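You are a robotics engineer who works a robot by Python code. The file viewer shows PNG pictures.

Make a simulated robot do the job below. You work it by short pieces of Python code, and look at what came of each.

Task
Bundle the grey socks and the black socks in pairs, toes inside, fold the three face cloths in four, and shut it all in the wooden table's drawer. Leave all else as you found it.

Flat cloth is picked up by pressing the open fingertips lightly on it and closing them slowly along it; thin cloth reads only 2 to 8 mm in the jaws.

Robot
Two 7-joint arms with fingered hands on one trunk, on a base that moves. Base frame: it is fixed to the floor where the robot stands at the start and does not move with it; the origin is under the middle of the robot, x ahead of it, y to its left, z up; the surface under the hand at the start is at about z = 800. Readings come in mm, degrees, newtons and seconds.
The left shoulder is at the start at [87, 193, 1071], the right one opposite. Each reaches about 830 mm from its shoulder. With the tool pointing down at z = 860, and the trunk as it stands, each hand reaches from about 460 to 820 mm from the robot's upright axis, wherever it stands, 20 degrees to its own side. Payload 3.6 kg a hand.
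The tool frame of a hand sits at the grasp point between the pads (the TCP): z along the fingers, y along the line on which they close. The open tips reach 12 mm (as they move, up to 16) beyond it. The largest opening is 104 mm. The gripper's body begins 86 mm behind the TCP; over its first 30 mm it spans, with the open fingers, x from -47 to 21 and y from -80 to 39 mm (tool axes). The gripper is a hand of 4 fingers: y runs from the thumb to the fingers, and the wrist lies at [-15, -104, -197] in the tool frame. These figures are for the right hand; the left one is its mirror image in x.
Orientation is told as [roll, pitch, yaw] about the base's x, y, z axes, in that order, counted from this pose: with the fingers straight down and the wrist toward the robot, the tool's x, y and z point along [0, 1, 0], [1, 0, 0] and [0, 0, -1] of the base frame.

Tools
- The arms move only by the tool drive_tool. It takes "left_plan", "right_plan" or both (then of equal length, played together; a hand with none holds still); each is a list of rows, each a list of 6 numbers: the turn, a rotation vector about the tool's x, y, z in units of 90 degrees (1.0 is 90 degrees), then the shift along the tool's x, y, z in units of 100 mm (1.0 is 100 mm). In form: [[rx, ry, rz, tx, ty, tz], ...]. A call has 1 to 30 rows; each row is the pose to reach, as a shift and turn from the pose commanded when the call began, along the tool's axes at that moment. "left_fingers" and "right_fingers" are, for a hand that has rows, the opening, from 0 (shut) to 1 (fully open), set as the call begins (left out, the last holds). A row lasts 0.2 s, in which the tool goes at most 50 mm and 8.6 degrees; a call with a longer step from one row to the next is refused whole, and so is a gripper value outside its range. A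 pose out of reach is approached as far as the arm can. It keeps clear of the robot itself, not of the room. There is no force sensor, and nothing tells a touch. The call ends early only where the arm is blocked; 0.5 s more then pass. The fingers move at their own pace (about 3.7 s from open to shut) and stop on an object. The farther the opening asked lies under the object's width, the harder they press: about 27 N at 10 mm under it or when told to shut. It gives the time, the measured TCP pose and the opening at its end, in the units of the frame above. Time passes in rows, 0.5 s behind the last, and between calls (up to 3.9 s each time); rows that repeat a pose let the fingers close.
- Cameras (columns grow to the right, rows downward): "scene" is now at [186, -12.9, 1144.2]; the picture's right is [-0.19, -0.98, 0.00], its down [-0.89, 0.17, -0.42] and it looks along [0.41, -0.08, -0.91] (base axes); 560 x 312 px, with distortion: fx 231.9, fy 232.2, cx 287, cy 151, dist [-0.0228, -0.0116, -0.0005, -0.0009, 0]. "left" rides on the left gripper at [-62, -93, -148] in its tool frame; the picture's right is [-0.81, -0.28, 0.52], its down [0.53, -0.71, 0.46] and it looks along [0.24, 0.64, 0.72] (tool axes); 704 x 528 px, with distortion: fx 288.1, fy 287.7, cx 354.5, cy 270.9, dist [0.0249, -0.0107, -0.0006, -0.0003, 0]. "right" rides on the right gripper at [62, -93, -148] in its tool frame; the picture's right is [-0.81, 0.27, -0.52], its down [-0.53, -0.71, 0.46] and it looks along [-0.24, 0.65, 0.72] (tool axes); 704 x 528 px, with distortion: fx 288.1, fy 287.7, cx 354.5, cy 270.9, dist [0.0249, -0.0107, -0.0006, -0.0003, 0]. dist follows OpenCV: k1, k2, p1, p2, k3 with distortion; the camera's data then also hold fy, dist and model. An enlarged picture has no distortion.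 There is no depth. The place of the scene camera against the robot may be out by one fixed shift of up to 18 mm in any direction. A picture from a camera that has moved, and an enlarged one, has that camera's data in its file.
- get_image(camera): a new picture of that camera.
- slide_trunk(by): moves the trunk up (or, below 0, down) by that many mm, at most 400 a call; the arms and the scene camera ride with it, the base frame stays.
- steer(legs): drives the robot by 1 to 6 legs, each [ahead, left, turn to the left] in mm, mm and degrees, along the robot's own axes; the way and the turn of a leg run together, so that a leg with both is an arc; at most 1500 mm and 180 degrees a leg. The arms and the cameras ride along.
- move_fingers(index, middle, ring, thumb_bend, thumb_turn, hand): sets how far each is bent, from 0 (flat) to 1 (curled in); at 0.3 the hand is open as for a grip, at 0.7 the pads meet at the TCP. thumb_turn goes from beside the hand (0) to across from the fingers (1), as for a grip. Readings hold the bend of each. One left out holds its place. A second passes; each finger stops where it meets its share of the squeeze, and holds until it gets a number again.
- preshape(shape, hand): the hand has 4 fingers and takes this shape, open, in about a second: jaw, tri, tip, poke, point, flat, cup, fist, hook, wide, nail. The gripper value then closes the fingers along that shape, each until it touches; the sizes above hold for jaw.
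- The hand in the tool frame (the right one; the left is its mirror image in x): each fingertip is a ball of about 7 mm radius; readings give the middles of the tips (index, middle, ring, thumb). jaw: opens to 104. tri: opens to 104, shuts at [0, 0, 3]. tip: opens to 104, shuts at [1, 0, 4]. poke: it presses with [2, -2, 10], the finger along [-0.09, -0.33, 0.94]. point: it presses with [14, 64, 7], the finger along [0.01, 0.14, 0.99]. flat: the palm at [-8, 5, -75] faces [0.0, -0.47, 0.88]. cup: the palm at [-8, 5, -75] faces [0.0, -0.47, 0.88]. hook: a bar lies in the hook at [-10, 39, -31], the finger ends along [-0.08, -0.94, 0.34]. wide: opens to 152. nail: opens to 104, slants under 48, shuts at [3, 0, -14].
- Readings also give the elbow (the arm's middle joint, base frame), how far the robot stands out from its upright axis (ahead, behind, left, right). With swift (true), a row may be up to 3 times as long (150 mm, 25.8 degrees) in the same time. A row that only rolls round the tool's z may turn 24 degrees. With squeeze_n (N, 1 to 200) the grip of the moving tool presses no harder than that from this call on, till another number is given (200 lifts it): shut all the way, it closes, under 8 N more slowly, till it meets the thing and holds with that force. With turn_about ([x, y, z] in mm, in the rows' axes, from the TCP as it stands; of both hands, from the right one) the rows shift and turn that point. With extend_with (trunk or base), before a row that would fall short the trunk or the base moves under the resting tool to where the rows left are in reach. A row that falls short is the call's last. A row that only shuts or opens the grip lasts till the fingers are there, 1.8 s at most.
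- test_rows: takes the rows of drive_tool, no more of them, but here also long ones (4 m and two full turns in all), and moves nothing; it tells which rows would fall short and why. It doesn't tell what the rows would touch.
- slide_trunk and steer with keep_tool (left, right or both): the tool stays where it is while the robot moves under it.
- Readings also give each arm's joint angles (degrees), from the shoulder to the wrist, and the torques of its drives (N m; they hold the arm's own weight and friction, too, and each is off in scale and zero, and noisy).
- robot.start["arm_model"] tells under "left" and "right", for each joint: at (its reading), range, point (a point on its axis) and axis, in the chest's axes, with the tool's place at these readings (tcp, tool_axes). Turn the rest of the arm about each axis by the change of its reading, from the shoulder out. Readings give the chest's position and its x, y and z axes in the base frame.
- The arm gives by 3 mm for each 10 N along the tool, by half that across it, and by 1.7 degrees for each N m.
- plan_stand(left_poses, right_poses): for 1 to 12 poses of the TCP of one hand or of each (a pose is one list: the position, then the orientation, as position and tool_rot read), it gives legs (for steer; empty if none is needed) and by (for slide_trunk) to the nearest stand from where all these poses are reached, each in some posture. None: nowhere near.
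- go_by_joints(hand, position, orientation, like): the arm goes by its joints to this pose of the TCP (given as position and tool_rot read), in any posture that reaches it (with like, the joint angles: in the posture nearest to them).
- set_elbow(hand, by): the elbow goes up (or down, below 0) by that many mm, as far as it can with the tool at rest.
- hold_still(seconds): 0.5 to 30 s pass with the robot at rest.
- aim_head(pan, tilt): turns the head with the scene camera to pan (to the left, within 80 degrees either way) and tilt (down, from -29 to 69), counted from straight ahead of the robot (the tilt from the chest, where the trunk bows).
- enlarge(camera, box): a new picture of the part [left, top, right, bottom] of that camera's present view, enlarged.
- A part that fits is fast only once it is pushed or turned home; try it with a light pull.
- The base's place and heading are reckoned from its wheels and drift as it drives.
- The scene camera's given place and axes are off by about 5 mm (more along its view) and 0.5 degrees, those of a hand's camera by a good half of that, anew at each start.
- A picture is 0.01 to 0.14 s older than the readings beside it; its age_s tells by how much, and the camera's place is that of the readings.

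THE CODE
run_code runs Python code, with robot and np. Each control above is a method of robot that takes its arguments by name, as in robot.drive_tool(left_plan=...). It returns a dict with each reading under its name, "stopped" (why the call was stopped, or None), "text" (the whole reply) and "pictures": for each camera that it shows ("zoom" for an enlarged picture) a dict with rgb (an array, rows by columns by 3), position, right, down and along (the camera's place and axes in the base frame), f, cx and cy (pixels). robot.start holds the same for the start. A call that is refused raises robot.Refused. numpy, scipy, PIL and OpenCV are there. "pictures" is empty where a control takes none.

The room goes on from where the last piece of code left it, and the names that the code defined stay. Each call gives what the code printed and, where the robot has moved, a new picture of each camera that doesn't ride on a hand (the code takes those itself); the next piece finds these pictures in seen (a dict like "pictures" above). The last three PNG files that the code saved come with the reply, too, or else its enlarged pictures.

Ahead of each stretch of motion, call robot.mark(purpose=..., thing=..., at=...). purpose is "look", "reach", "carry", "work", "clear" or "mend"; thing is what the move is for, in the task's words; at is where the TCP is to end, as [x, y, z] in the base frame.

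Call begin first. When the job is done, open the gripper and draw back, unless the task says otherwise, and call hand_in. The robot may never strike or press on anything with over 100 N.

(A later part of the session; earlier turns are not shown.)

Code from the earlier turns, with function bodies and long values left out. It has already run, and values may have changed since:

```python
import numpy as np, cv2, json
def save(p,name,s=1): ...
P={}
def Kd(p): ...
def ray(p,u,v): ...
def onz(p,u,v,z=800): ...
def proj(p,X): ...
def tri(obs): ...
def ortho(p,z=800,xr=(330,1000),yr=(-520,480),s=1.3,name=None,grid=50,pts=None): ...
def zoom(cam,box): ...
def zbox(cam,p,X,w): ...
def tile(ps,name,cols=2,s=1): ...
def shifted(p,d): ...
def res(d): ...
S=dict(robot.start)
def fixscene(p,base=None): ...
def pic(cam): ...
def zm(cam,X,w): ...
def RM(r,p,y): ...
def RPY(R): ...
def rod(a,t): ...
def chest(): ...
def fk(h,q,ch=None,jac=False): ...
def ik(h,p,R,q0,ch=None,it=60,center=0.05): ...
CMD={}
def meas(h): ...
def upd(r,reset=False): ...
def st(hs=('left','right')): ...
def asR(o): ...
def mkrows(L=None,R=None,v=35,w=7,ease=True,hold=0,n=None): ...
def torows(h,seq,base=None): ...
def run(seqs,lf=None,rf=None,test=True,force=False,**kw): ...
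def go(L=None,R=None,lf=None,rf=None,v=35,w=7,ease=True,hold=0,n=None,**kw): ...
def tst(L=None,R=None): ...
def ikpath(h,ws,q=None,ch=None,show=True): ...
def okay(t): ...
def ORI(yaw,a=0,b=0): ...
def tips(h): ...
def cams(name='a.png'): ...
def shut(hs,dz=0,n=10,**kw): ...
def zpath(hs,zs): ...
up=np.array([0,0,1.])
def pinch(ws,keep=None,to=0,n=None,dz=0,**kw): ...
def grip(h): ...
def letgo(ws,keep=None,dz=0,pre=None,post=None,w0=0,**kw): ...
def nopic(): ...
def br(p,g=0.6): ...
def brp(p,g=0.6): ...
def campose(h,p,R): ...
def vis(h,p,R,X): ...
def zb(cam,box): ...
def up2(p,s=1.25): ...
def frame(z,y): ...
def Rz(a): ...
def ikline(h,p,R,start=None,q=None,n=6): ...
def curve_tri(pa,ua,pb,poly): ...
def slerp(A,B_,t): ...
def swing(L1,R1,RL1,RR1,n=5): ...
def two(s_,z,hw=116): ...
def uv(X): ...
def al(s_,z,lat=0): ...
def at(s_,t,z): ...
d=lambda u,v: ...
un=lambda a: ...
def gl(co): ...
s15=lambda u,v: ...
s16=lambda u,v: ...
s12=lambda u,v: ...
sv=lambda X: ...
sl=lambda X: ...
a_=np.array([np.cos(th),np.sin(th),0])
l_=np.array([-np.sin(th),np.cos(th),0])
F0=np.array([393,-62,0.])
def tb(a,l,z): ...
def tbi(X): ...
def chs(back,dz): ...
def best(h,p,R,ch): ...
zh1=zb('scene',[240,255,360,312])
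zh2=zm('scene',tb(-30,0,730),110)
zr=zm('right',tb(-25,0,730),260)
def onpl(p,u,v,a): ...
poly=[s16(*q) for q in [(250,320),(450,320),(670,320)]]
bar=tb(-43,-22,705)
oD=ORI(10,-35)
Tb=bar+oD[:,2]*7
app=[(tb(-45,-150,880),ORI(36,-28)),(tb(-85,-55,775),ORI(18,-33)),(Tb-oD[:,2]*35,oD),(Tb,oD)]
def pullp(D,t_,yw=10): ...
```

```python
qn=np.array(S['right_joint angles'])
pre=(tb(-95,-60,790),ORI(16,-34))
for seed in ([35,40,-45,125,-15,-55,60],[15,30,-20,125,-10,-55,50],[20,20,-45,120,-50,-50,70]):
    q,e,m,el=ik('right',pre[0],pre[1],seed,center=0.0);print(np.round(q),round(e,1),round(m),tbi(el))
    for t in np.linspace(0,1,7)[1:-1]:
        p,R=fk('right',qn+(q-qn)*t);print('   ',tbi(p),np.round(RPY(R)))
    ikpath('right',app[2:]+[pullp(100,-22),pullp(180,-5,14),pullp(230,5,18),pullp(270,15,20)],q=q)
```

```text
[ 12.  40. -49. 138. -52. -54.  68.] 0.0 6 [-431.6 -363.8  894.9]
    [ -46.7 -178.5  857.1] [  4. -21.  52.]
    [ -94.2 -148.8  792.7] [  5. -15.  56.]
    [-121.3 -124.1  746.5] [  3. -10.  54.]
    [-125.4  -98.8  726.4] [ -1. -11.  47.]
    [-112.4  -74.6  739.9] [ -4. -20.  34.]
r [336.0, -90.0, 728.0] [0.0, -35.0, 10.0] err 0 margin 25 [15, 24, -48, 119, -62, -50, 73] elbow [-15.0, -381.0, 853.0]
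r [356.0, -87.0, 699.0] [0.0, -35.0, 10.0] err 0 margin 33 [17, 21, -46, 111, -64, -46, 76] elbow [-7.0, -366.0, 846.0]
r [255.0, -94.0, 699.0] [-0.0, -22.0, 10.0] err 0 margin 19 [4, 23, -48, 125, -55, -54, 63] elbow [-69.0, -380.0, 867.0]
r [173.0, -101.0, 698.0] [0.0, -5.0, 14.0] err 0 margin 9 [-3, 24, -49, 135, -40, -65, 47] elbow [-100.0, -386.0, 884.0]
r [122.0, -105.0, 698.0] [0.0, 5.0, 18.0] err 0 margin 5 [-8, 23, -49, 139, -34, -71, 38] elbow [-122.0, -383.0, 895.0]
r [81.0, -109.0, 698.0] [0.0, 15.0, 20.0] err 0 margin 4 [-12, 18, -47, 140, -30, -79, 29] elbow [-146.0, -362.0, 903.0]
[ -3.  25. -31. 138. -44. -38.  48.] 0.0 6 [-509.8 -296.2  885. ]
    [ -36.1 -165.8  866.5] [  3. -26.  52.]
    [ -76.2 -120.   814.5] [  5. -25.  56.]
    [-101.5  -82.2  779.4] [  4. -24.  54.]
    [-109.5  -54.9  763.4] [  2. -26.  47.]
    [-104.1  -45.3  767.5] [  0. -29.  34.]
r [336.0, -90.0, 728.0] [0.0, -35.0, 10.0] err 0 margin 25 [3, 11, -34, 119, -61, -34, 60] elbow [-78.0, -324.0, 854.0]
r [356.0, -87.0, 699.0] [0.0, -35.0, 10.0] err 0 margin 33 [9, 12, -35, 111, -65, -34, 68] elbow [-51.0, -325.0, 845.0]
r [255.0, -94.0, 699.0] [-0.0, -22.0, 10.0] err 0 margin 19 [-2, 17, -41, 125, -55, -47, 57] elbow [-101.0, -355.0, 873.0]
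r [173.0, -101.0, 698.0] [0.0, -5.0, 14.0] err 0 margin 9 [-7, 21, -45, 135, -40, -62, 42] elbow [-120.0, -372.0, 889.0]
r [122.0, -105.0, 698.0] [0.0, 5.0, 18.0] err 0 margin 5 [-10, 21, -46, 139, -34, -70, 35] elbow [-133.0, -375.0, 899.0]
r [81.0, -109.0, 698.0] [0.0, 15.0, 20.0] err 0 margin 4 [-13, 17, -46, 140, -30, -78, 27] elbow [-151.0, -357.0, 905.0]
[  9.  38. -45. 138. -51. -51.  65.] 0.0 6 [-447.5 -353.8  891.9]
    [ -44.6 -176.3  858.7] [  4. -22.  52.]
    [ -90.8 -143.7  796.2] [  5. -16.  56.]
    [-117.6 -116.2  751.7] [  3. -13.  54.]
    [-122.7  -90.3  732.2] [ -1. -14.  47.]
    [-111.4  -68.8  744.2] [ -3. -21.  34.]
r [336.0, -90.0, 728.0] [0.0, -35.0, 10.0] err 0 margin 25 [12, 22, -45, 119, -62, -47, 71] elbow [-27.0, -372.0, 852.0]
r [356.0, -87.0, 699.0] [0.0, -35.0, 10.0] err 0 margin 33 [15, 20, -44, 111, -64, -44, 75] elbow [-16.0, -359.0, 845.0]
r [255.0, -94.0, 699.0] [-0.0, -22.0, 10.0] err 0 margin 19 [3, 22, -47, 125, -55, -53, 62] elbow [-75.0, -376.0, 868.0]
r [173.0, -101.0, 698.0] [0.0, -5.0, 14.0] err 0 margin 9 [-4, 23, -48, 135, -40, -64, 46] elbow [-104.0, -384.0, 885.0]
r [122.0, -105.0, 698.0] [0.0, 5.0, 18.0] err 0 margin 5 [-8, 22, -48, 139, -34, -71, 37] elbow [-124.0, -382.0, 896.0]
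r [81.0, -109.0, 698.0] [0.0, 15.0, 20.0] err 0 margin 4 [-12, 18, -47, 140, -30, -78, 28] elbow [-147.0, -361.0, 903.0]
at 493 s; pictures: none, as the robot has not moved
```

```python
pre=(tb(-76,-30,762),oD)
q,e,m,el=ik('right',pre[0],pre[1],[15,30,-42,125,-50,-50,65],center=0.0);print(np.round(q),e,m)
for t in np.linspace(0,1,7)[1:-1]:
    p,R=fk('right',qn+(q-qn)*t);print('   ',tbi(p),np.round(RPY(R)))
robot.mark(purpose='reach',thing="drawer's handle",at=Tb.round().tolist())
r=robot.go_by_joints(hand='right',position=pre[0].tolist(),orientation=[float(x) for x in RPY(oD)],like=[float(x) for x in q]);upd(r,True);print(r['stopped']);st();grip('left')
for c in ['scene','right']: pic(c)
zr=zm('right',bar,420);save(zr,'zr.png',1.3);zh3=zm('scene',tb(-30,0,730),110);save(zh3,'zh.png',1.4)
print(tst(None,[(Tb-oD[:,2]*30,oD),(Tb,oD)])['text'][:100])
for pl_ in ([pullp(100,-25),pullp(180,-10,14)],[pullp(100,-22),pullp(180,-5,14),pullp(230,5,18)],[pullp(100,-22),pullp(180,-5,14),pullp(270,15,20)]):
    rows=[torows('right',[w_])[0] for w_ in [(Tb,oD)]+pl_]
    print(robot.test_rows(right_plan=rows)['text'][:300])
```

```text
[ 10.  25. -47. 128. -59. -52.  66.] 2.3977422770765837e-13 16.110480852698643
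    [ -36.3 -178.1  852.5] [  4. -23.  51.]
    [ -75.4 -142.9  781.5] [  5. -17.  54.]
    [ -97.7 -109.8  728.8] [  3. -14.  51.]
    [-100.9  -76.7  703.6] [ -1. -15.  43.]
    [-90.  -47.4 713.7] [ -4. -22.  29.]
None
L [469.8, 17.3, 974.0] [-0.2, -24.8, -85.5] w 0.0 cmd [469.8  17.3 974. ] q [93, 41, -53, 87, 118, -68, -57]
R [318.9, -97.6, 762.0] [-0.3, -34.9, 10.3] w 26.0 cmd [318.9 -97.6 762. ] q [8, 23, -44, 128, -59, -50, 64]
left w 0.0 gap i/m [5.1 9.8] [[-6.2, 3.6, 5.0], [13.0, 5.4, 5.4], [27.5, 0.0, 0.9], [0.0, -14.4, 3.5]] z 974.0 cmd z 974.0
every row is in reach
right fingertips at the last pose, as now bent (base frame): [[374.0, -77.0, 708.0], [377.0, -94.0, 708.0], [378.0, -111.0, 710.0], [341.0, -89.0, 685.0]]
every row is in reach
right fingertips at the last pose, as now bent (base frame): [[374.0, -77.0, 7
every row is in reach
right fingertips at the last pose, as now bent (base frame): [[193.0, -90.0, 698.0], [197.0, -106.0, 698.0], [200.0, -123.0, 700.0], [155.0, -105.0, 691.0]]
every row is in reach
right fingertips at the last pose, as now bent (base frame): [[139.0, -93.0, 692.0], [145.0, -109.0, 692.0], [150.0, -125.0, 695.0], [102.0, -111.0, 697.0]]
every row is in reach
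right fingertips at the last pose, as now bent (base frame): [[97.0, -96.0, 689.0], [103.0, -112.0, 689.0], [109.0, -128.0, 692.0], [62.0, -115.0, 700.0]]
at 498 s; pictures: scene, zr.png, zh.png
```

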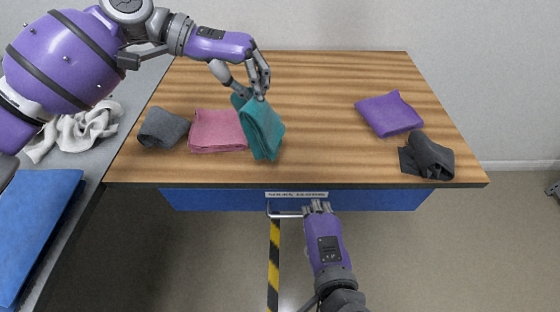

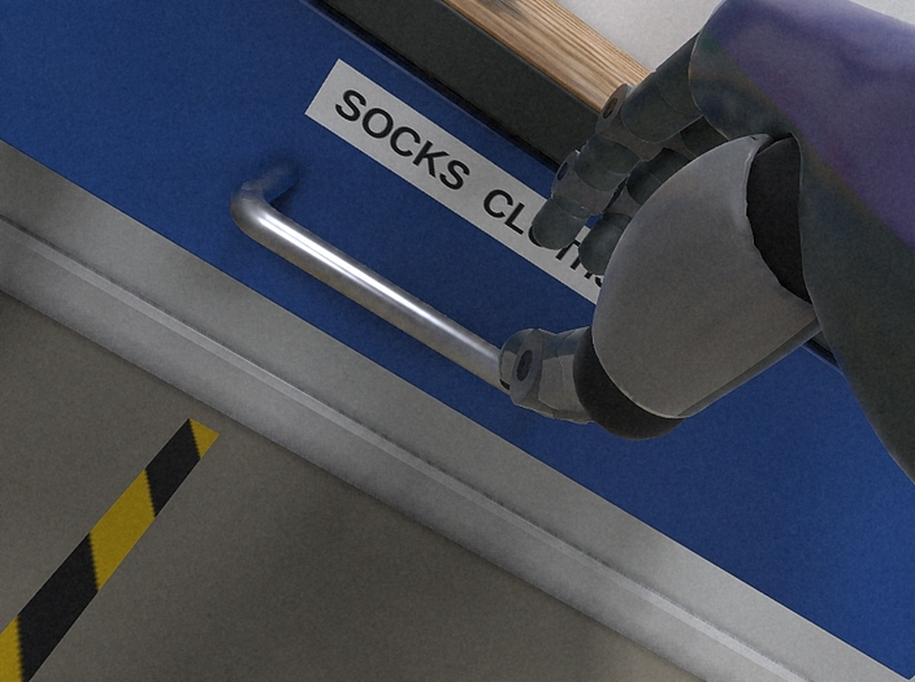

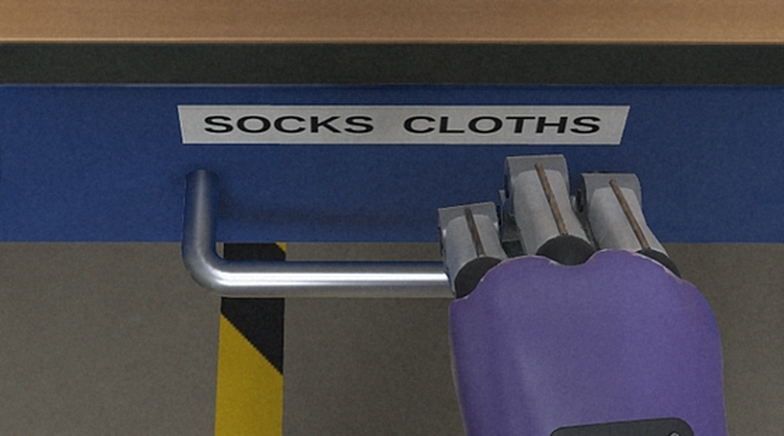

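```python
s14=lambda u,v:(u/1.4,v/1.4)
poly=[s14(*q) for q in [(215,279),(330,279),(445,279)]]
for q in [(275,235),(370,291),(470,352)]:
    X,e=curve_tri(zr,d(*q),zh3,poly);print('bar',tbi(X),e)
for nm,a,b in [('label TL',(339,59),(178,106)),('label BL',(305,112),(183,144))]:
    X,e=tri([(zr,*d(*a)),(zh3,*s14(*b))]);print(nm,tbi(X),e)
```

```text
bar [-37.8  51.7 700.2] 0.4
bar [-38.   13.6 701.3] 0.2
bar [-40.4 -23.1 704.4] 5.4
label TL [ -2.   72.9 755.7] [0.5, 0.5]
label BL [ -2.4  73.1 730.2] [0.6, 0.6]
at 498 s; pictures: none, as the robot has not moved
```

```python
bar=tb(-40,-20,702.5);oD=ORI(7,-38);Tb=bar+oD[:,2]*7
go(R=[(Tb-oD[:,2]*32,oD),(Tb,oD)],rf=20,v=16);st();print([tbi(t_) for t_ in tips('right')])
robot.mark(purpose='work',thing="drawer's handle, pull the drawer open",at=(Tb-a_*250).round().tolist())
run({'right':[(Tb,oD)]},rf=0,test=False,squeeze_n=30);grip('right');st()
pic('right');save(zm('right',bar,260),'zr.png',1.2)
```

```text
L [469.9, 17.4, 973.9] [-0.2, -24.8, -85.5] w 0.0 cmd [469.8  17.3 974. ] q [93, 41, -53, 87, 118, -68, -57]
R [359.5, -84.4, 696.9] [0.0, -38.1, 6.9] w 18.9 cmd [358.9 -84.5 697. ] q [13, 16, -42, 108, -74, -43, 81]
[array([-19.5, -13.1, 703.9]), array([-18.7, -30.8, 704.3]), array([-19.2, -47.7, 706.6]), array([-47.2, -20.4, 683.2])]
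right w 5.6 gap i/m [-3.2  0.4] [[4.1, 9.4, 2.3], [-11.7, 7.5, 1.7], [-27.0, 10.6, -0.4], [0.2, -0.4, -0.1]] z 692.2 cmd z 697.0
L [470.4, 17.6, 973.7] [-0.2, -24.8, -85.5] w 0.0 cmd [469.8  17.3 974. ] q [93, 41, -53, 87, 118, -68, -57]
R [359.5, -84.2, 692.2] [-0.1, -37.7, 7.1] w 5.6 cmd [358.9 -84.5 697. ] q [13, 15, -42, 107, -74, -42, 82]
at 501 s; pictures: scene, zr.png
```

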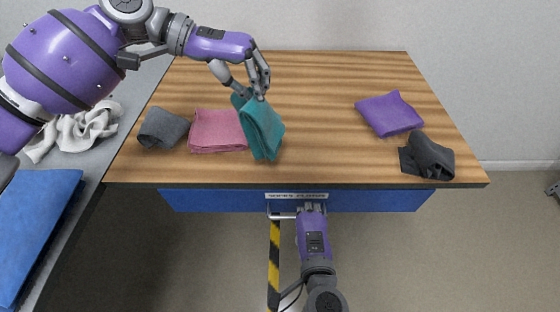

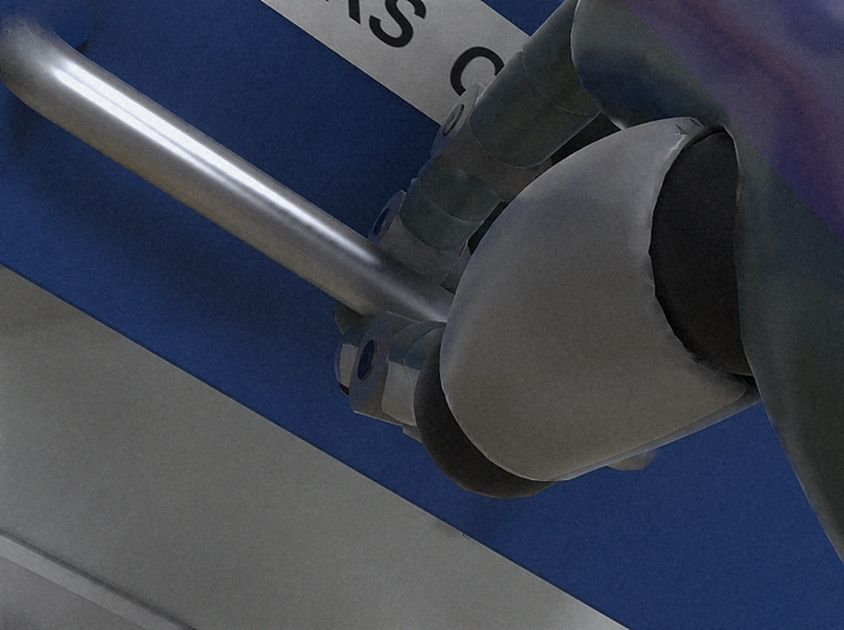

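```python
def pullp(D,t_,yw=7):
    o=ORI(yw,t_);return (bar-a_*D+o[:,2]*12-o[:,1]*2.5,o)
go(R=[pullp(12,-38),pullp(80,-30),pullp(150,-20,8)],v=16);st();grip('right')
print('lag',tbi(meas('right')[0])-tbi(CMD['right'][0]))
for c in ['scene','right']: pic(c)
save(P['scene'],'s.png',2);save(P['right'],'r.png',1.1)
```

```text
L [470.1, 17.2, 973.7] [-0.2, -24.8, -85.5] w 0.0 cmd [469.8  17.3 974. ] q [93, 41, -54, 87, 118, -68, -57]
R [209.0, -96.3, 689.6] [0.4, -20.4, 7.8] w 4.2 cmd [206.8 -96.3 690.4] q [6, 28, -60, 124, -62, -64, 74]
right w 4.2 gap i/m [-5.  -2.4] [[2.6, 8.7, 3.2], [-11.6, 6.2, 2.1], [-27.7, 8.0, -1.3], [-1.3, 1.3, 0.0]] z 689.6 cmd z 690.4
lag [ 2.1 -0.2 -0.8]
at 504 s; pictures: scene, s.png, r.png
```

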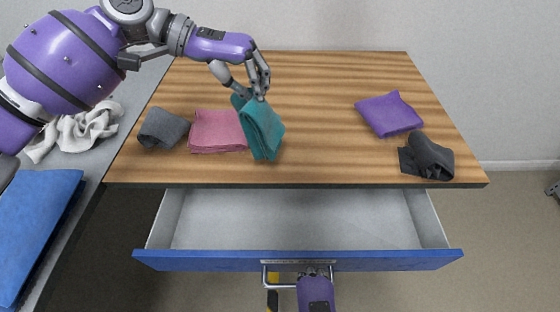

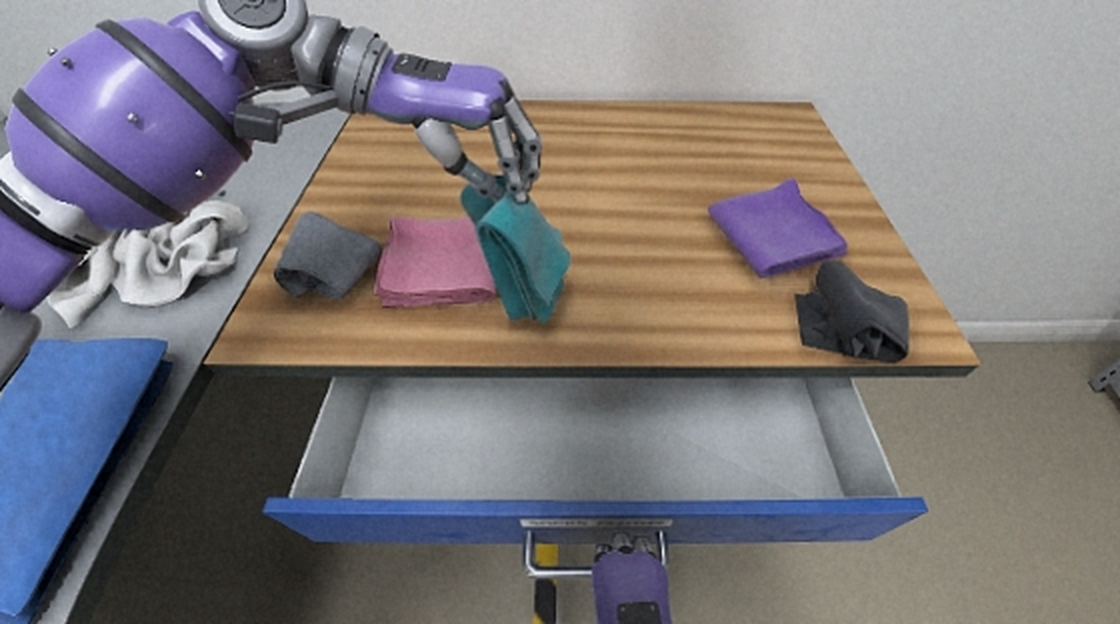

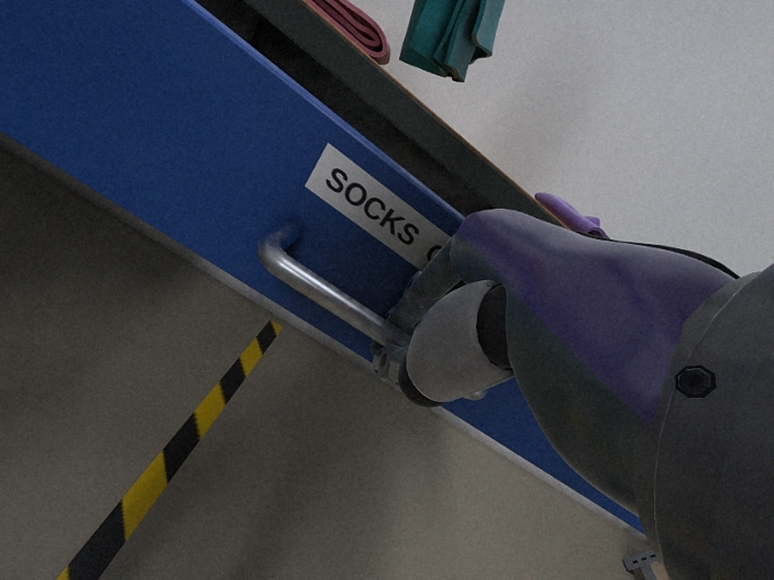

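```python
zd=zb('scene',[110,170,480,290]);save(zd,'zd.png',2)
for D in (200,230,260,290):
    for t_,yw in((-20,8),(-22,18)):
        print(D,t_,yw,robot.test_rows(right_plan=torows('right',[pullp(D,t_,yw)]))['text'].split('\n')[0][:200])
ps=P['scene']
for q in [(265,513),(928,513),(270,499),(922,498)]:print('front top',tbi(onz(ps,q[0]/2,q[1]/2,768)))
for z in(755,765):print('wall top',z,[tbi(onz(ps,q[0]/2,q[1]/2,z)) for q in[(292,495),(333,380),(898,495),(850,380)]])
for z in(650,660,670):print('floor',z,[tbi(onz(ps,q[0]/2,q[1]/2,z)) for q in[(341,496),(372,385),(844,496),(808,385)]])
```

```text
200 -20 8 every row is in reach
200 -22 18 every row is in reach
230 -20 8 right hand would fall short: row 1 (row 1: the arm would meet the robot's body; short by 16.0 mm and 0.0 degrees; no clear posture reaches the last pose from here; it does with the base 0.0 mm ahead a
230 -22 18 right hand would fall short: row 1 (row 1: the arm would meet the robot's body; short by 7.0 mm and 1.0 degrees; no clear posture reaches the last pose from here; it does with the base 0.0 mm ahead an
260 -20 8 right hand would fall short: row 1 (row 1: the arm would meet the robot's body; short by 46.0 mm and 0.0 degrees; no clear posture reaches the last pose from here; it does with the base -71.0 mm ahead
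260 -22 18 right hand would fall short: row 1 (row 1: the arm would meet the robot's body; short by 49.0 mm and 4.0 degrees; no clear posture reaches the last pose from here; it does with the base 0.0 mm ahead a
290 -20 8 right hand would fall short: row 1 (row 1: the arm would meet the robot's body; short by 76.0 mm and 0.0 degrees; no clear posture reaches the last pose from here; it does with the base -71.0 mm ahead
290 -22 18 right hand would fall short: row 1 (row 1: the arm would meet the robot's body; short by 81.0 mm and 6.0 degrees; no clear posture reaches the last pose from here; it does with the base -71.0 mm ahead
front top [-154.5  319.1  768. ]
front top [-150.8 -328.4  768. ]
front top [-141.2  319.5  768. ]
front top [-136.3 -328.6  768. ]
wall top 755 [array([-132.9,  306.5,  755. ]), array([  1.3, 308.5, 755. ]), array([-129. , -313.9,  755. ]), array([   6.3, -312.1,  755. ])]
wall top 765 [array([-135.8,  300.6,  765. ]), array([ -4.4, 302.6, 765. ]), array([-132. , -307.1,  765. ]), array([ 4.000e-01, -3.053e+02,  7.650e+02])]
floor 650 [array([-101.7,  307. ,  650. ]), array([ 53.9, 311.8, 650. ]), array([ -97.5, -316.3,  650. ]), array([  58.9, -318.5,  650. ])]
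floor 660 [array([-104.6,  302.1,  660. ]), array([ 48.3, 306.9, 660. ]), array([-100.5, -310.6,  660. ]), array([  53.3, -312.8,  660. ])]
floor 670 [array([-107.6,  297.2,  670. ]), array([ 42.7, 301.9, 670. ]), array([-103.6, -304.9,  670. ]), array([  47.6, -307.1,  670. ])]
at 504 s; pictures: scene, zd.png
```

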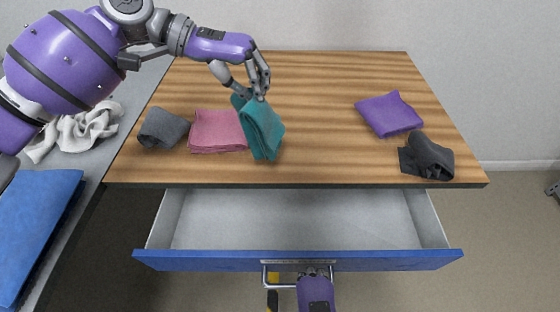

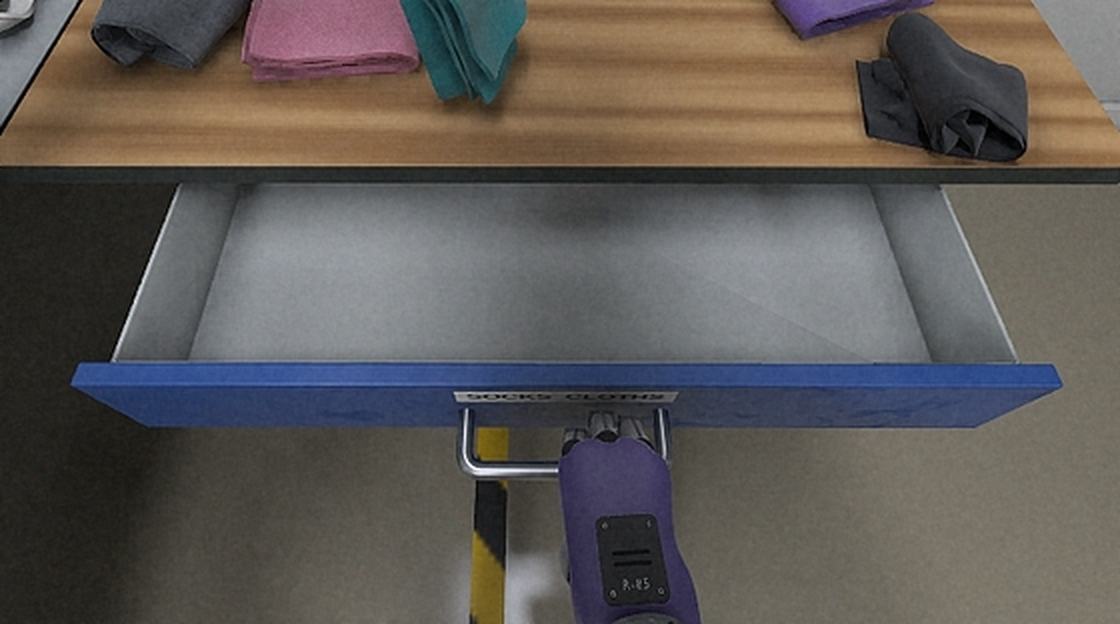

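```python
robot.mark(purpose='work',thing="drawer's handle, pull the drawer open",at=pullp(250,-20,10)[0].round().tolist())
r=robot.steer(legs=[[-42,0,0]]);upd(r,True);print(r['stopped'],S['robot x, y, heading'],tbi(meas('right')[0]),tbi(pullp(192,-20,8)[0]))
p_,R_=CMD['right'];Dn=-(tbi(p_)[0]-tbi(pullp(0,-20,8)[0])[0]);print(Dn)
go(R=[(p_-a_*(250-Dn),ORI(10,-21))],v=10);st();grip('right');grip('left')
print('lag',tbi(meas('right')[0])-tbi(CMD['right'][0]))
for c in ['scene','right']: pic(c)
save(P['scene'],'s.png',2)
```

```text
None [-95.2, -88.2, 4.6] [-227.6  -20.2  689.6] [-230.2  -19.9  690.4]
189.39999999999998
L [429.2, 14.3, 973.6] [-0.2, -24.8, -85.5] w 0.0 cmd [428.5  14.1 974.1] q [93, 41, -54, 87, 118, -68, -57]
R [109.1, -105.0, 686.1] [-0.2, -21.1, 9.9] w 2.7 cmd [ 107.2 -104.2  689.6] q [29, 35, -97, 123, -63, -90, 92]
right w 2.7 gap i/m [-5.3 -4.2] [[4.7, 9.2, 4.2], [-10.4, 4.3, 0.9], [-27.7, 4.9, -1.0], [-0.9, 5.3, -1.2]] z 686.1 cmd z 689.6
left w 0.0 gap i/m [5.1 9.8] [[-6.2, 3.6, 5.0], [13.0, 5.4, 5.4], [27.5, 0.0, 0.9], [0.0, -14.4, 3.5]] z 973.6 cmd z 974.1
lag [ 1.8 -0.9 -3.5]
at 509 s; pictures: scene, s.png
```

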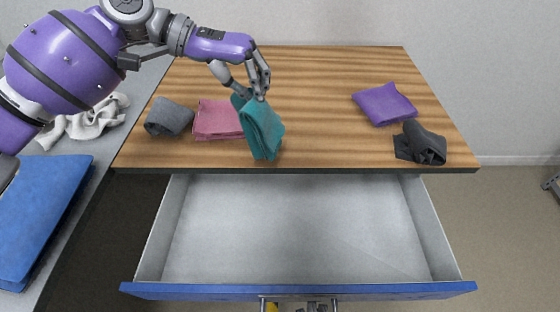

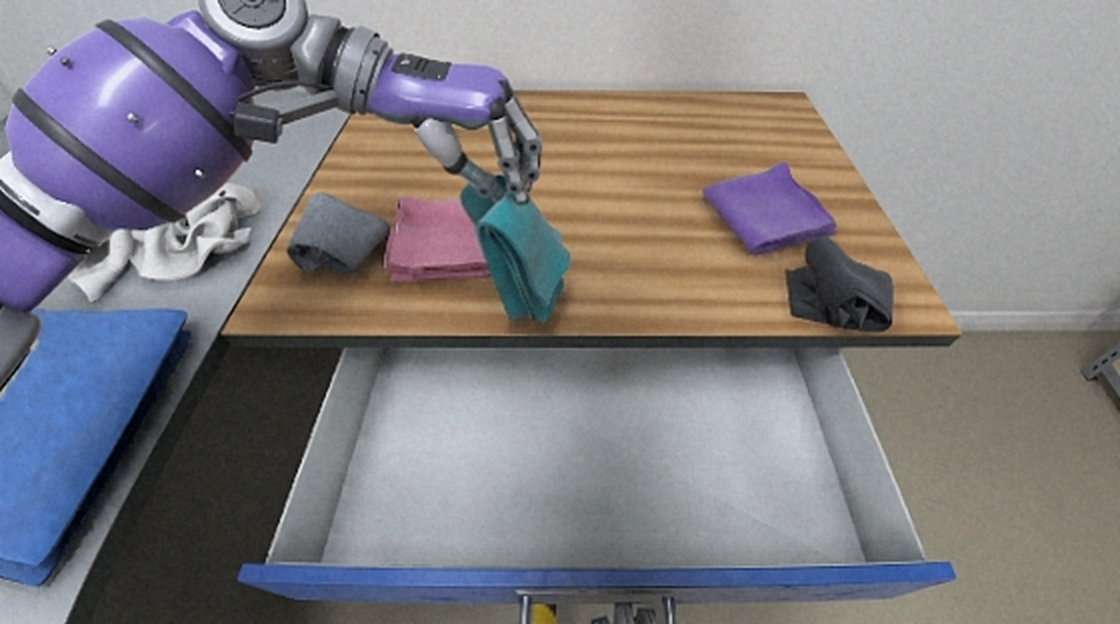

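```python
for c in ['scene','left']: pic(c)
Xp=CMD['left'][0]-up*70
zl=zm('left',Xp,300);zs=zm('scene',Xp,150)
save(zl,'zl.png',1.3);save(zs,'zs.png',1.5);print(tbi(CMD['left'][0]),tbi(zl['position']),tbi(zs['position']))
```

```text
[ 41.2  73.2 974.1] [ -19.9  219.4 1070.5] [-316.4   17.8 1239.5]
at 509 s; pictures: zl.png, zs.png
```

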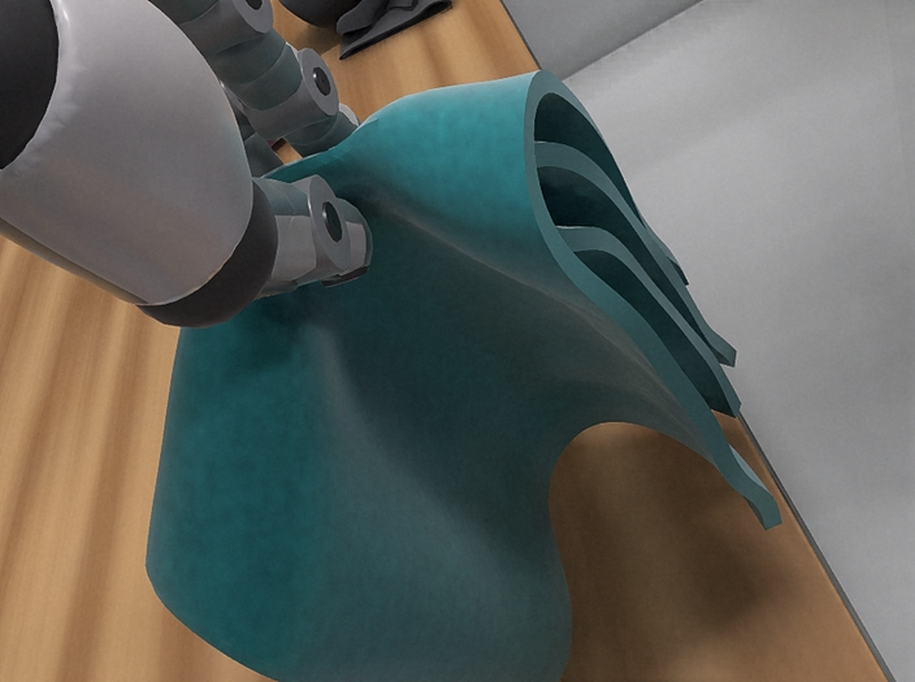

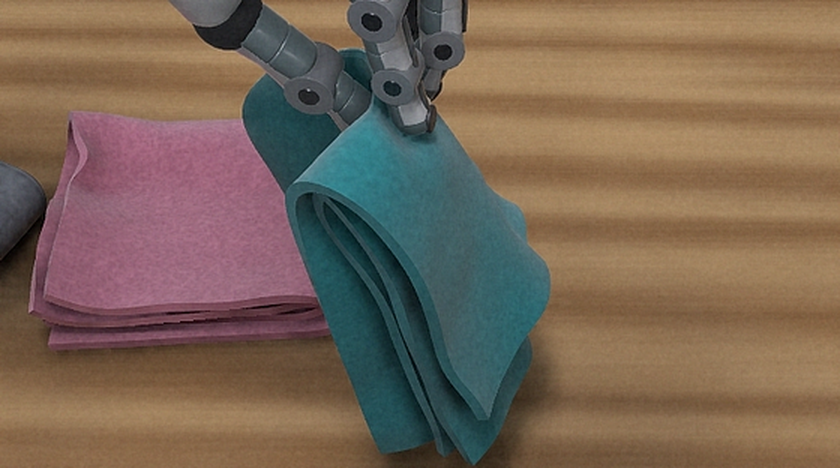

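```python
Tc=tbi(CMD['left'][0])
for nm,a,b in [('L4 corner',(770,526),(384,452)),('L3',(737,412),(443,455)),('L2',(733,362),(474,462)),('L1',(687,283),(486,418)),('crease near',(541,76),(295,187))]:
    X,e=tri([(zl,*d(*a)),(zs,*s15(*b))]);print(nm,np.round(tbi(X)-Tc),e)
X,e=tri([(zl,*d(150,575)),(zs,*s15(246,100))]);print('far top?',np.round(tbi(X)-Tc),e)
print(np.round(tbi(onz(zs,*s15(550,290),865))-Tc),np.round(tbi(onz(zl,*d(590,423),865))-Tc),np.round(tbi(onz(zl,*d(570,640),865))-Tc))
save(P['left'],'l.png',1.2)
```

```text
L4 corner [ -37.   18. -152.] [1.3, 1.3]
L3 [ -44.   -7. -146.] [1.0, 1.0]
L2 [ -49.  -19. -144.] [0.4, 0.4]
L1 [ -50.  -25. -115.] [0.1, 0.1]
crease near [-54.  27.   5.] [2.1, 2.1]
far top? [ 38.  62. -24.] [9.3, 9.3]
[  12.  -48. -109.] [ -13.    4. -109.] [   8.   45. -109.]
at 509 s; pictures: l.png
```

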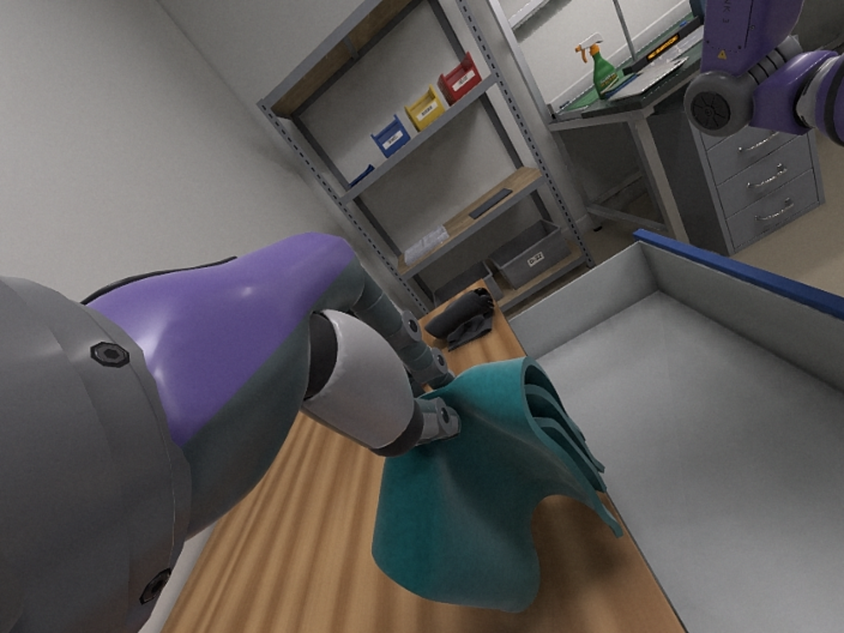

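```python
ps=P['scene']
poly=[(u/2,v/2) for u,v in [(797,352),(830,455),(864,560)]]
for q in [(560,353),(610,321)]:
    X,e=curve_tri(P['left'],s12(*q),ps,poly);print('floor edge',tbi(X),e)
poly=[(u/2,v/2) for u,v in [(840,350),(882,455),(923,560)]]
for q in [(540,303),(600,267)]:
    X,e=curve_tri(P['left'],s12(*q),ps,poly);print('wall top',tbi(X),e)
print('corner',tbi(onz(P['left'],*s12(657,291),655)),'shell',[np.round(tbi(onz(P['left'],*s12(*q),824))-Tc) for q in[(520,610),(545,497),(622,535)]])
print('purple',[np.round(onz(ps,u/2,v/2,818)) for u,v in[(704,190),(786,166),(835,230),(752,251)]])
pr,Rr=CMD['right']
Rw=[(pr+up*38-a_*3,ORI(16,-22)),(tb(-290,-130,750),ORI(36,-32)),(tb(-275,-290,810),ORI(56,-32)),(tb(-110,-340,895),ORI(70,-20,-5)),(tb(70,-290,915),ORI(90,-8,-16))]
ikpath('right',Rw)
print(tst(None,Rw)['text'][:300])
```

```text
floor edge [ -38.  -323.9  636.9] 0.2
floor edge [-137.1 -314.1  652.3] 0.1
wall top [ -54.1 -313.2  756.9] 0.1
wall top [-160.9 -312.3  756.9] 0.1
corner [-224.4 -319.1  655. ] shell [array([  39.,   35., -150.]), array([  -2.,  -25., -150.]), array([ -38.,   18., -150.])]
purple [array([ 654., -212.,  818.]), array([ 728., -348.,  818.]), array([ 581., -384.,  818.]), array([ 529., -263.,  818.])]
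r [104.0, -104.0, 728.0] [0.0, -22.0, 16.0] err 0 margin 11 [8, 39, -76, 133, -70, -71, 77] elbow [-82.0, -453.0, 897.0]
r [114.0, -214.0, 750.0] [0.0, -32.0, 36.0] err 0 margin 10 [7, 75, -72, 134, -94, -52, 115] elbow [-16.0, -568.0, 1038.0]
r [141.0, -372.0, 810.0] [-0.0, -32.0, 56.0] err 0 margin 15 [-32, 121, -45, 120, -115, -80, 157] elbow [154.0, -539.0, 1190.0]
r [309.0, -409.0, 895.0] [-5.0, -20.0, 70.0] err 43 margin 1 [-21, 146, -45, 109, -109, -82, 171] elbow [214.0, -447.0, 1282.0]
r [485.0, -346.0, 915.0] [-16.0, -8.0, 90.0] err 106 margin 1 [-23, 146, -23, 86, -116, -64, 171] elbow [227.0, -439.0, 1271.0]
right hand would fall short: row 1, 2, 3, 4, 5 (row 1: the arm would meet the robot's body; short by 25.0 mm and 4.0 degrees; another posture of the arm reaches the last pose; with extend_with the robot looks for a place from which the rows are in reach)
right fingertips at the last pose, as now bent (base frame): [[478.0, -336.0, 910.0], [496.0, -341.0, 918.0], [511.0, -343.0, 924.0], [485.0, -341.0, 917.0]]
right hand would fall short: row 1, 2, 3, 4, 5 (row 1: the arm would meet the robot's body; short by 25.0 mm and 4.0 degrees; another posture of the arm reaches the last pose; with extend_with the robot looks for a place from which the rows are in reach)
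right fingertips at the last pose, as now ben
at 509 s; pictures: scene
```

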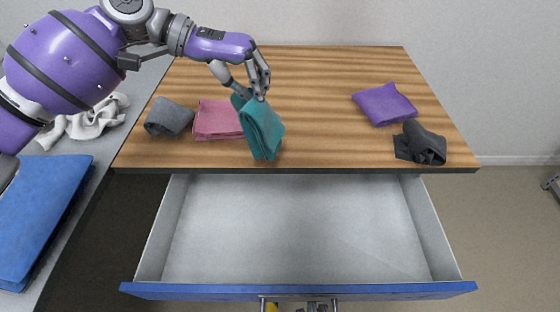

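```python
def t1(ws,h='right'):
    rows=[torows(h,[w_])[0] for w_ in ws]
    t=robot.test_rows(**{h+'_plan':rows})['text'].split('\n')[0]
    return t[:170]
for dl in (0,-20):
  for yw in (10,25,40):
    for t_ in (-22,-10):
        print(dl,yw,t_,t1([(pr+up*36+l_*dl,ORI(yw,t_))]))
```

```text
0 10 -22 right hand would fall short: row 1 (row 1: the arm would meet the robot's body; short by 34.0 mm and 1.0 degrees; no clear posture reaches the last pose from here; it doe
0 10 -10 every row is in reach
0 25 -22 every row is in reach
0 25 -10 every row is in reach
0 40 -22 every row is in reach
0 40 -10 every row is in reach
-20 10 -22 right hand would fall short: row 1 (row 1: the arm would meet the robot's body; short by 27.0 mm and 1.0 degrees; the last pose is in reach with the trunk moved by 50.0 m
-20 10 -10 every row is in reach
-20 25 -22 every row is in reach
-20 25 -10 every row is in reach
-20 40 -22 every row is in reach
-20 40 -10 every row is in reach
at 509 s; pictures: scene
```

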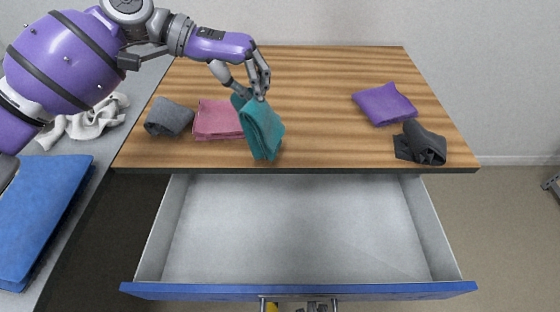

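```python
ex=[(pr+up*18-a_*5,ORI(19,-21)),(pr+up*42-a_*8-l_*12,ORI(29,-20))]
hov=((575,-255,880),ORI(108,2,-24))
cands={'A':[(tb(-285,-90,785),ORI(50,-14)),(tb(-200,-180,830),ORI(70,-12)),(tb(-50,-230,880),ORI(88,-8,-8)),hov],
'B':[(tb(-285,-60,785),ORI(60,-14)),(tb(-190,-90,820),ORI(80,-10)),(tb(-50,-160,870),ORI(95,-6,-8)),hov],
'C':[(tb(-290,-150,770),ORI(55,-25)),(tb(-250,-260,810),ORI(75,-20)),(tb(-80,-280,880),ORI(90,-10,-8)),hov]}
for k_,c_ in cands.items():
    print(k_,t1(ex+c_));ikpath('right',ex+c_)
```

```text
A right hand would fall short: row 2, 3, 4, 5, 6 (row 2: the arm would meet the robot's body; short by 24.0 mm and 9.0 degrees; another posture of the arm reaches the last 
r [102.0, -105.0, 708.0] [-0.0, -21.0, 19.0] err 0 margin 14 [11, 40, -78, 130, -68, -69, 80] elbow [-68.0, -459.0, 898.0]
r [100.0, -117.0, 732.0] [-0.0, -20.0, 29.0] err 0 margin 6 [6, 48, -70, 138, -62, -57, 71] elbow [-72.0, -494.0, 929.0]
r [116.0, -174.0, 785.0] [-0.0, -14.0, 50.0] err 107 margin 1 [14, 80, -63, 143, -35, -40, 64] elbow [10.0, -575.0, 1060.0]
r [207.0, -257.0, 830.0] [0.0, -12.0, 70.0] err 0 margin 3 [11, 107, -30, 141, 3, 3, 53] elbow [69.0, -570.0, 1209.0]
r [361.0, -295.0, 880.0] [-8.0, -8.0, 88.0] err 0 margin 24 [-11, 123, 7, 111, -4, 32, 65] elbow [149.0, -522.0, 1252.0]
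r [575, -255, 880] [-24.0, 2.0, 108.0] err 0 margin 1 [-49, 146, 45, 55, -11, 55, 54] elbow [275.0, -410.0, 1174.0]
B right hand would fall short: row 2, 3, 4, 5, 6 (row 2: the arm would meet the robot's body; short by 24.0 mm and 9.0 degrees; another posture of the arm reaches the last 
r [102.0, -105.0, 708.0] [-0.0, -21.0, 19.0] err 0 margin 14 [11, 40, -78, 130, -68, -69, 80] elbow [-68.0, -459.0, 898.0]
r [100.0, -117.0, 732.0] [-0.0, -20.0, 29.0] err 0 margin 6 [6, 48, -70, 138, -62, -57, 71] elbow [-72.0, -494.0, 929.0]
r [113.0, -144.0, 785.0] [0.0, -14.0, 60.0] err 100 margin 1 [24, 74, -67, 143, -16, -37, 44] elbow [19.0, -565.0, 1031.0]
r [210.0, -166.0, 820.0] [0.0, -10.0, 80.0] err 0 margin 3 [64, 75, -68, 141, 68, -34, -16] elbow [86.0, -562.0, 1061.0]
r [355.0, -225.0, 870.0] [-8.0, -6.0, 95.0] err 0 margin 30 [77, 67, -54, 114, 104, -59, -59] elbow [135.0, -540.0, 1054.0]
r [575, -255, 880] [-24.0, 2.0, 108.0] err 0 margin 35 [95, 35, -49, 55, 96, -80, -103] elbow [257.0, -415.0, 1046.0]
C right hand would fall short: row 2, 3, 5, 6 (row 2: the arm would meet the robot's body; short by 24.0 mm and 9.0 degrees; another posture of the arm reaches the last pos
r [102.0, -105.0, 708.0] [-0.0, -21.0, 19.0] err 0 margin 14 [11, 40, -78, 130, -68, -69, 80] elbow [-68.0, -459.0, 898.0]
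r [100.0, -117.0, 732.0] [-0.0, -20.0, 29.0] err 0 margin 6 [6, 48, -70, 138, -62, -57, 71] elbow [-72.0, -494.0, 929.0]
r [115.0, -234.0, 770.0] [0.0, -25.0, 55.0] err 0 margin 5 [6, 91, -61, 139, -97, -32, 125] elbow [25.0, -584.0, 1118.0]
r [164.0, -340.0, 810.0] [0.0, -20.0, 75.0] err 0 margin 7 [-31, 140, -39, 126, -113, -67, 158] elbow [222.0, -469.0, 1234.0]
r [335.0, -347.0, 880.0] [-8.0, -10.0, 90.0] err 48 margin 1 [-16, 146, -29, 110, -121, -62, 171] elbow [209.0, -442.0, 1296.0]
r [575, -255, 880] [-24.0, 2.0, 108.0] err 170 margin 1 [-34, 146, -9, 70, -126, -55, 171] elbow [252.0, -431.0, 1226.0]
at 509 s; pictures: scene
```

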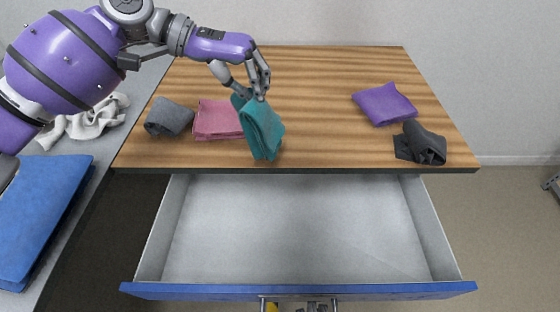

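```python
pm=meas('right')[0]
tgt=(pm-a_*5,ORI(13,-20))
print(t1([tgt]))
robot.mark(purpose='clear',thing="drawer's handle",at=(pm+up*110).round().tolist())
go(R=[tgt],rf=23,hold=3,ease=False);grip('right')
r=robot.slide_trunk(by=110);upd(r,True);print(r['stopped']);st();grip('left');print(tbi(CMD['right'][0]),S['chest position'],S['chest axes'])
for c in ['scene']: pic(c)
save(P['scene'],'s.png',2)
```

```text
every row is in reach
right w 22.0 gap i/m [24.2 23.8] [[5.7, 20.1, 4.1], [-11.3, 18.5, 4.4], [-27.2, 19.6, 0.0], [-0.2, -17.6, 3.2]] z 685.9 cmd z 686.1
None
L [428.6, 14.0, 1082.1] [-0.2, -24.6, -85.5] w 0.0 cmd [ 428.6   14.  1082.1] q [72, 25, -29, 76, 99, -86, -57]
R [147.5, -101.7, 830.0] [-1.4, -28.8, 13.6] w 24.4 cmd [ 147.5 -101.7  830. ] q [29, 37, -98, 125, -60, -87, 91]
left w 0.0 gap i/m [5.1 9.8] [[-6.2, 3.6, 5.0], [13.0, 5.4, 5.4], [27.5, 0.0, 0.9], [0.0, -14.4, 3.5]] z 1082.1 cmd z 1082.1
[-247.8  -20.7  830. ] [-73.8, -85.0, 1267.2] [[0.9482, 0.077, -0.3083], [-0.081, 0.9967, 0.0], [0.3073, 0.025, 0.9513]]
at 513 s; pictures: scene, s.png
```

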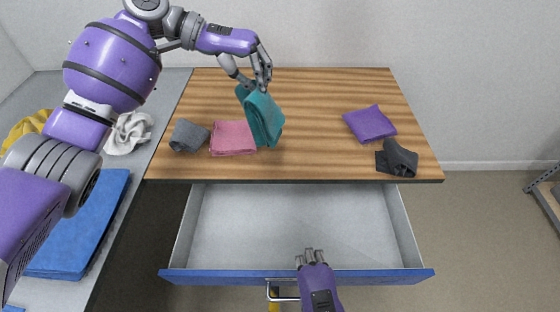

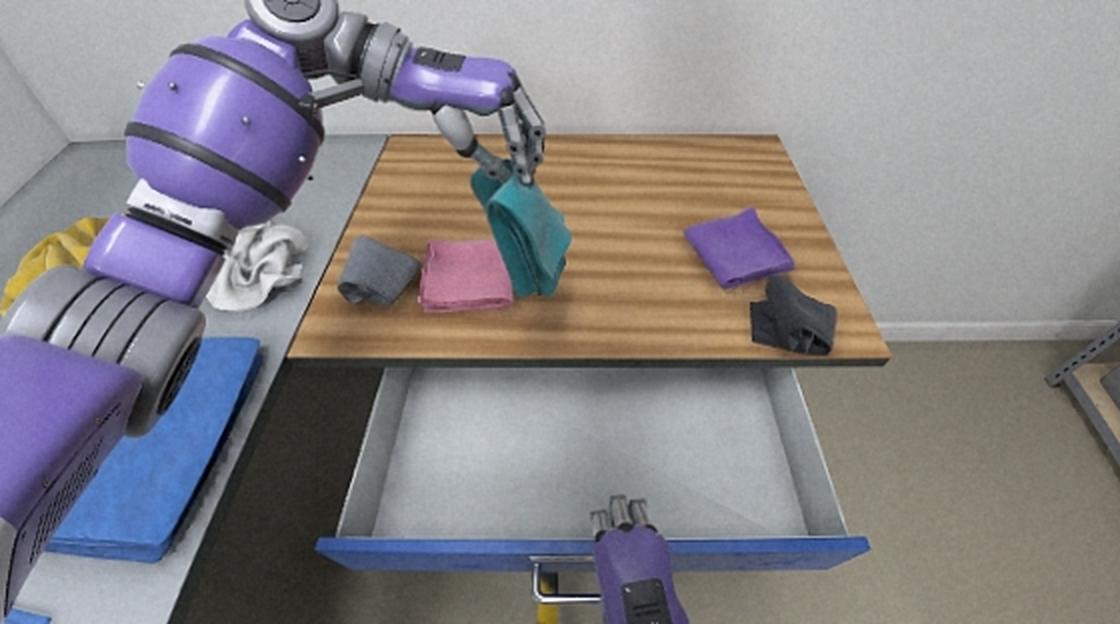

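```python
ps=P['scene'];print(ps['position'])
for q in [(316,548),(869,548),(320,538),(865,537)]:print('front top',tbi(onz(ps,q[0]/2,q[1]/2,768)))
print('edge',[tbi(onz(ps,u/2,v/2,801)) for u,v in[(289,358),(888,358)]])
poly=[(u/2,v/2) for u,v in [(762,370),(785,450),(808,535)]]
print('floor',[tbi(onz(ps,u/2,v/2,658)) for u,v in[(762,370),(808,535),(414,370),(374,535)]])
print('purple',[np.round(onz(ps,u/2,v/2,818)) for u,v in[(685,236),(753,210),(793,263),(725,286)]])
```

```text
[  27.57022486  -71.86235796 1362.99745176]
front top [-249.7  320.6  768. ]
front top [-245.3 -329.1  768. ]
front top [-238.7  319.6  768. ]
front top [-233.2 -328.7  768. ]
edge [array([ -9.2, 431.6, 801. ]), array([  -1.3, -434.9,  801. ])]
floor [array([  65.3, -311.3,  658. ]), array([-205.1, -311.5,  658. ]), array([ 59.7, 303.5, 658. ]), array([-209.5,  299.8,  658. ])]
purple [array([ 641., -213.,  818.]), array([ 723., -343.,  818.]), array([ 591., -387.,  818.]), array([ 530., -268.,  818.])]
at 513 s; pictures: none, as the robot has not moved
```

```python
pl,Rl=CMD['left']
hov=((560,-255,1000),ORI(104,0,-24))
Rw=[(tb(-150,-110,890),ORI(48,-20)),(tb(-20,-200,950),ORI(78,-10,-8)),(tb(100,-215,990),ORI(96,-3,-18)),hov,hov]
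oY=ORI(-85.5,-14)
Lw=[(tb(20,70,1075),Rl),(tb(-40,45,1050),ORI(-85.5,-22)),(tb(-100,-60,995),ORI(-85.5,-18)),(tb(-115,-185,940),oY),(tb(-115,-243,850),oY)]
lay=[(tb(-115,-250,815),oY),(tb(-115,-222,788),oY),(tb(-115,-188,760),oY),(tb(-115,-174,722),oY),(tb(-115,-172,682),oY)]
ikpath('right',Rw);ikpath('left',Lw+lay)
print(t1(Rw),t1(Lw+lay,'left'))
print(tst(Lw,Rw)['text'][:200])
```

```text
r [252.0, -183.0, 890.0] [0.0, -20.0, 48.0] err 0 margin 11 [52, 73, -83, 133, -12, -25, 68] elbow [54.0, -558.0, 1164.0]
r [388.0, -263.0, 950.0] [-8.0, -10.0, 78.0] err 0 margin 34 [107, 67, -113, 101, -50, 31, 107] elbow [128.0, -540.0, 1246.0]
r [509.0, -269.0, 990.0] [-18.0, -3.0, 96.0] err 0 margin 56 [96, 49, -86, 67, -56, 59, 88] elbow [201.0, -472.0, 1217.0]
r [560, -255, 1000] [-24.0, 0.0, 104.0] err 0 margin 45 [96, 37, -78, 47, -60, 68, 73] elbow [236.0, -417.0, 1210.0]
r [560, -255, 1000] [-24.0, 0.0, 104.0] err 0 margin 45 [95, 36, -76, 47, -62, 69, 73] elbow [235.0, -416.0, 1206.0]
l [408.0, 9.0, 1075.0] [-0.0, -25.0, -86.0] err 0 margin 34 [70, 30, -33, 83, 102, -81, -55] elbow [151.0, 268.0, 1108.0]
l [350.0, -20.0, 1050.0] [0.0, -22.0, -85.0] err 0 margin 42 [63, 35, -37, 100, 98, -73, -46] elbow [119.0, 288.0, 1088.0]
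l [298.0, -129.0, 995.0] [0.0, -18.0, -85.0] err 0 margin 35 [61, 27, -53, 109, 80, -62, -31] elbow [129.0, 248.0, 1064.0]
l [293.0, -255.0, 940.0] [0.0, -14.0, -86.0] err 0 margin 31 [65, 8, -67, 94, 65, -56, -22] elbow [162.0, 146.0, 1055.0]
l [297.0, -313.0, 850.0] [0.0, -14.0, -86.0] err 0 margin 20 [60, -3, -72, 72, 65, -45, -35] elbow [148.0, 82.0, 1038.0]
l [298.0, -320.0, 815.0] [0.0, -14.0, -86.0] err 0 margin 17 [58, -6, -72, 63, 68, -41, -42] elbow [140.0, 65.0, 1033.0]
l [295.0, -292.0, 788.0] [0.0, -14.0, -86.0] err 0 margin 20 [55, -3, -71, 63, 71, -40, -49] elbow [128.0, 82.0, 1020.0]
l [293.0, -258.0, 760.0] [0.0, -14.0, -86.0] err 0 margin 24 [52, 1, -68, 63, 73, -40, -56] elbow [114.0, 101.0, 1008.0]
l [292.0, -244.0, 722.0] [0.0, -14.0, -86.0] err 0 margin 22 [49, -1, -64, 55, 78, -40, -69] elbow [103.0, 90.0, 1000.0]
l [292.0, -242.0, 682.0] [0.0, -14.0, -86.0] err 0 margin 15 [48, -8, -58, 38, 85, -40, -87] elbow [100.0, 55.0, 1004.0]
every row is in reach every row is in reach
every row is in reach
left fingertips at the last pose, as now bent (base frame): [[291.0, -319.0, 849.0], [310.0, -319.0, 850.0], [325.0, -312.0, 852.0], [296.0, -300.0, 846.0]]
right fingertips at the last pose, as now bent (base frame): [[552.0, -238.0, 997.0], [567.0, -234.0, 1004.0], [580.0, -231.0, 1014.0], [566.0, -273.0, 1000.0]]
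every row is in reach
left fingertips at the last pose, as now bent (base frame): [[291.0, -319.0, 849.0], [310.0, -319.0, 850.0], [325.0, -312.0, 852.0], [296.0, -300.0, 846.0]]
right fingertips at t
at 514 s; pictures: scene
```

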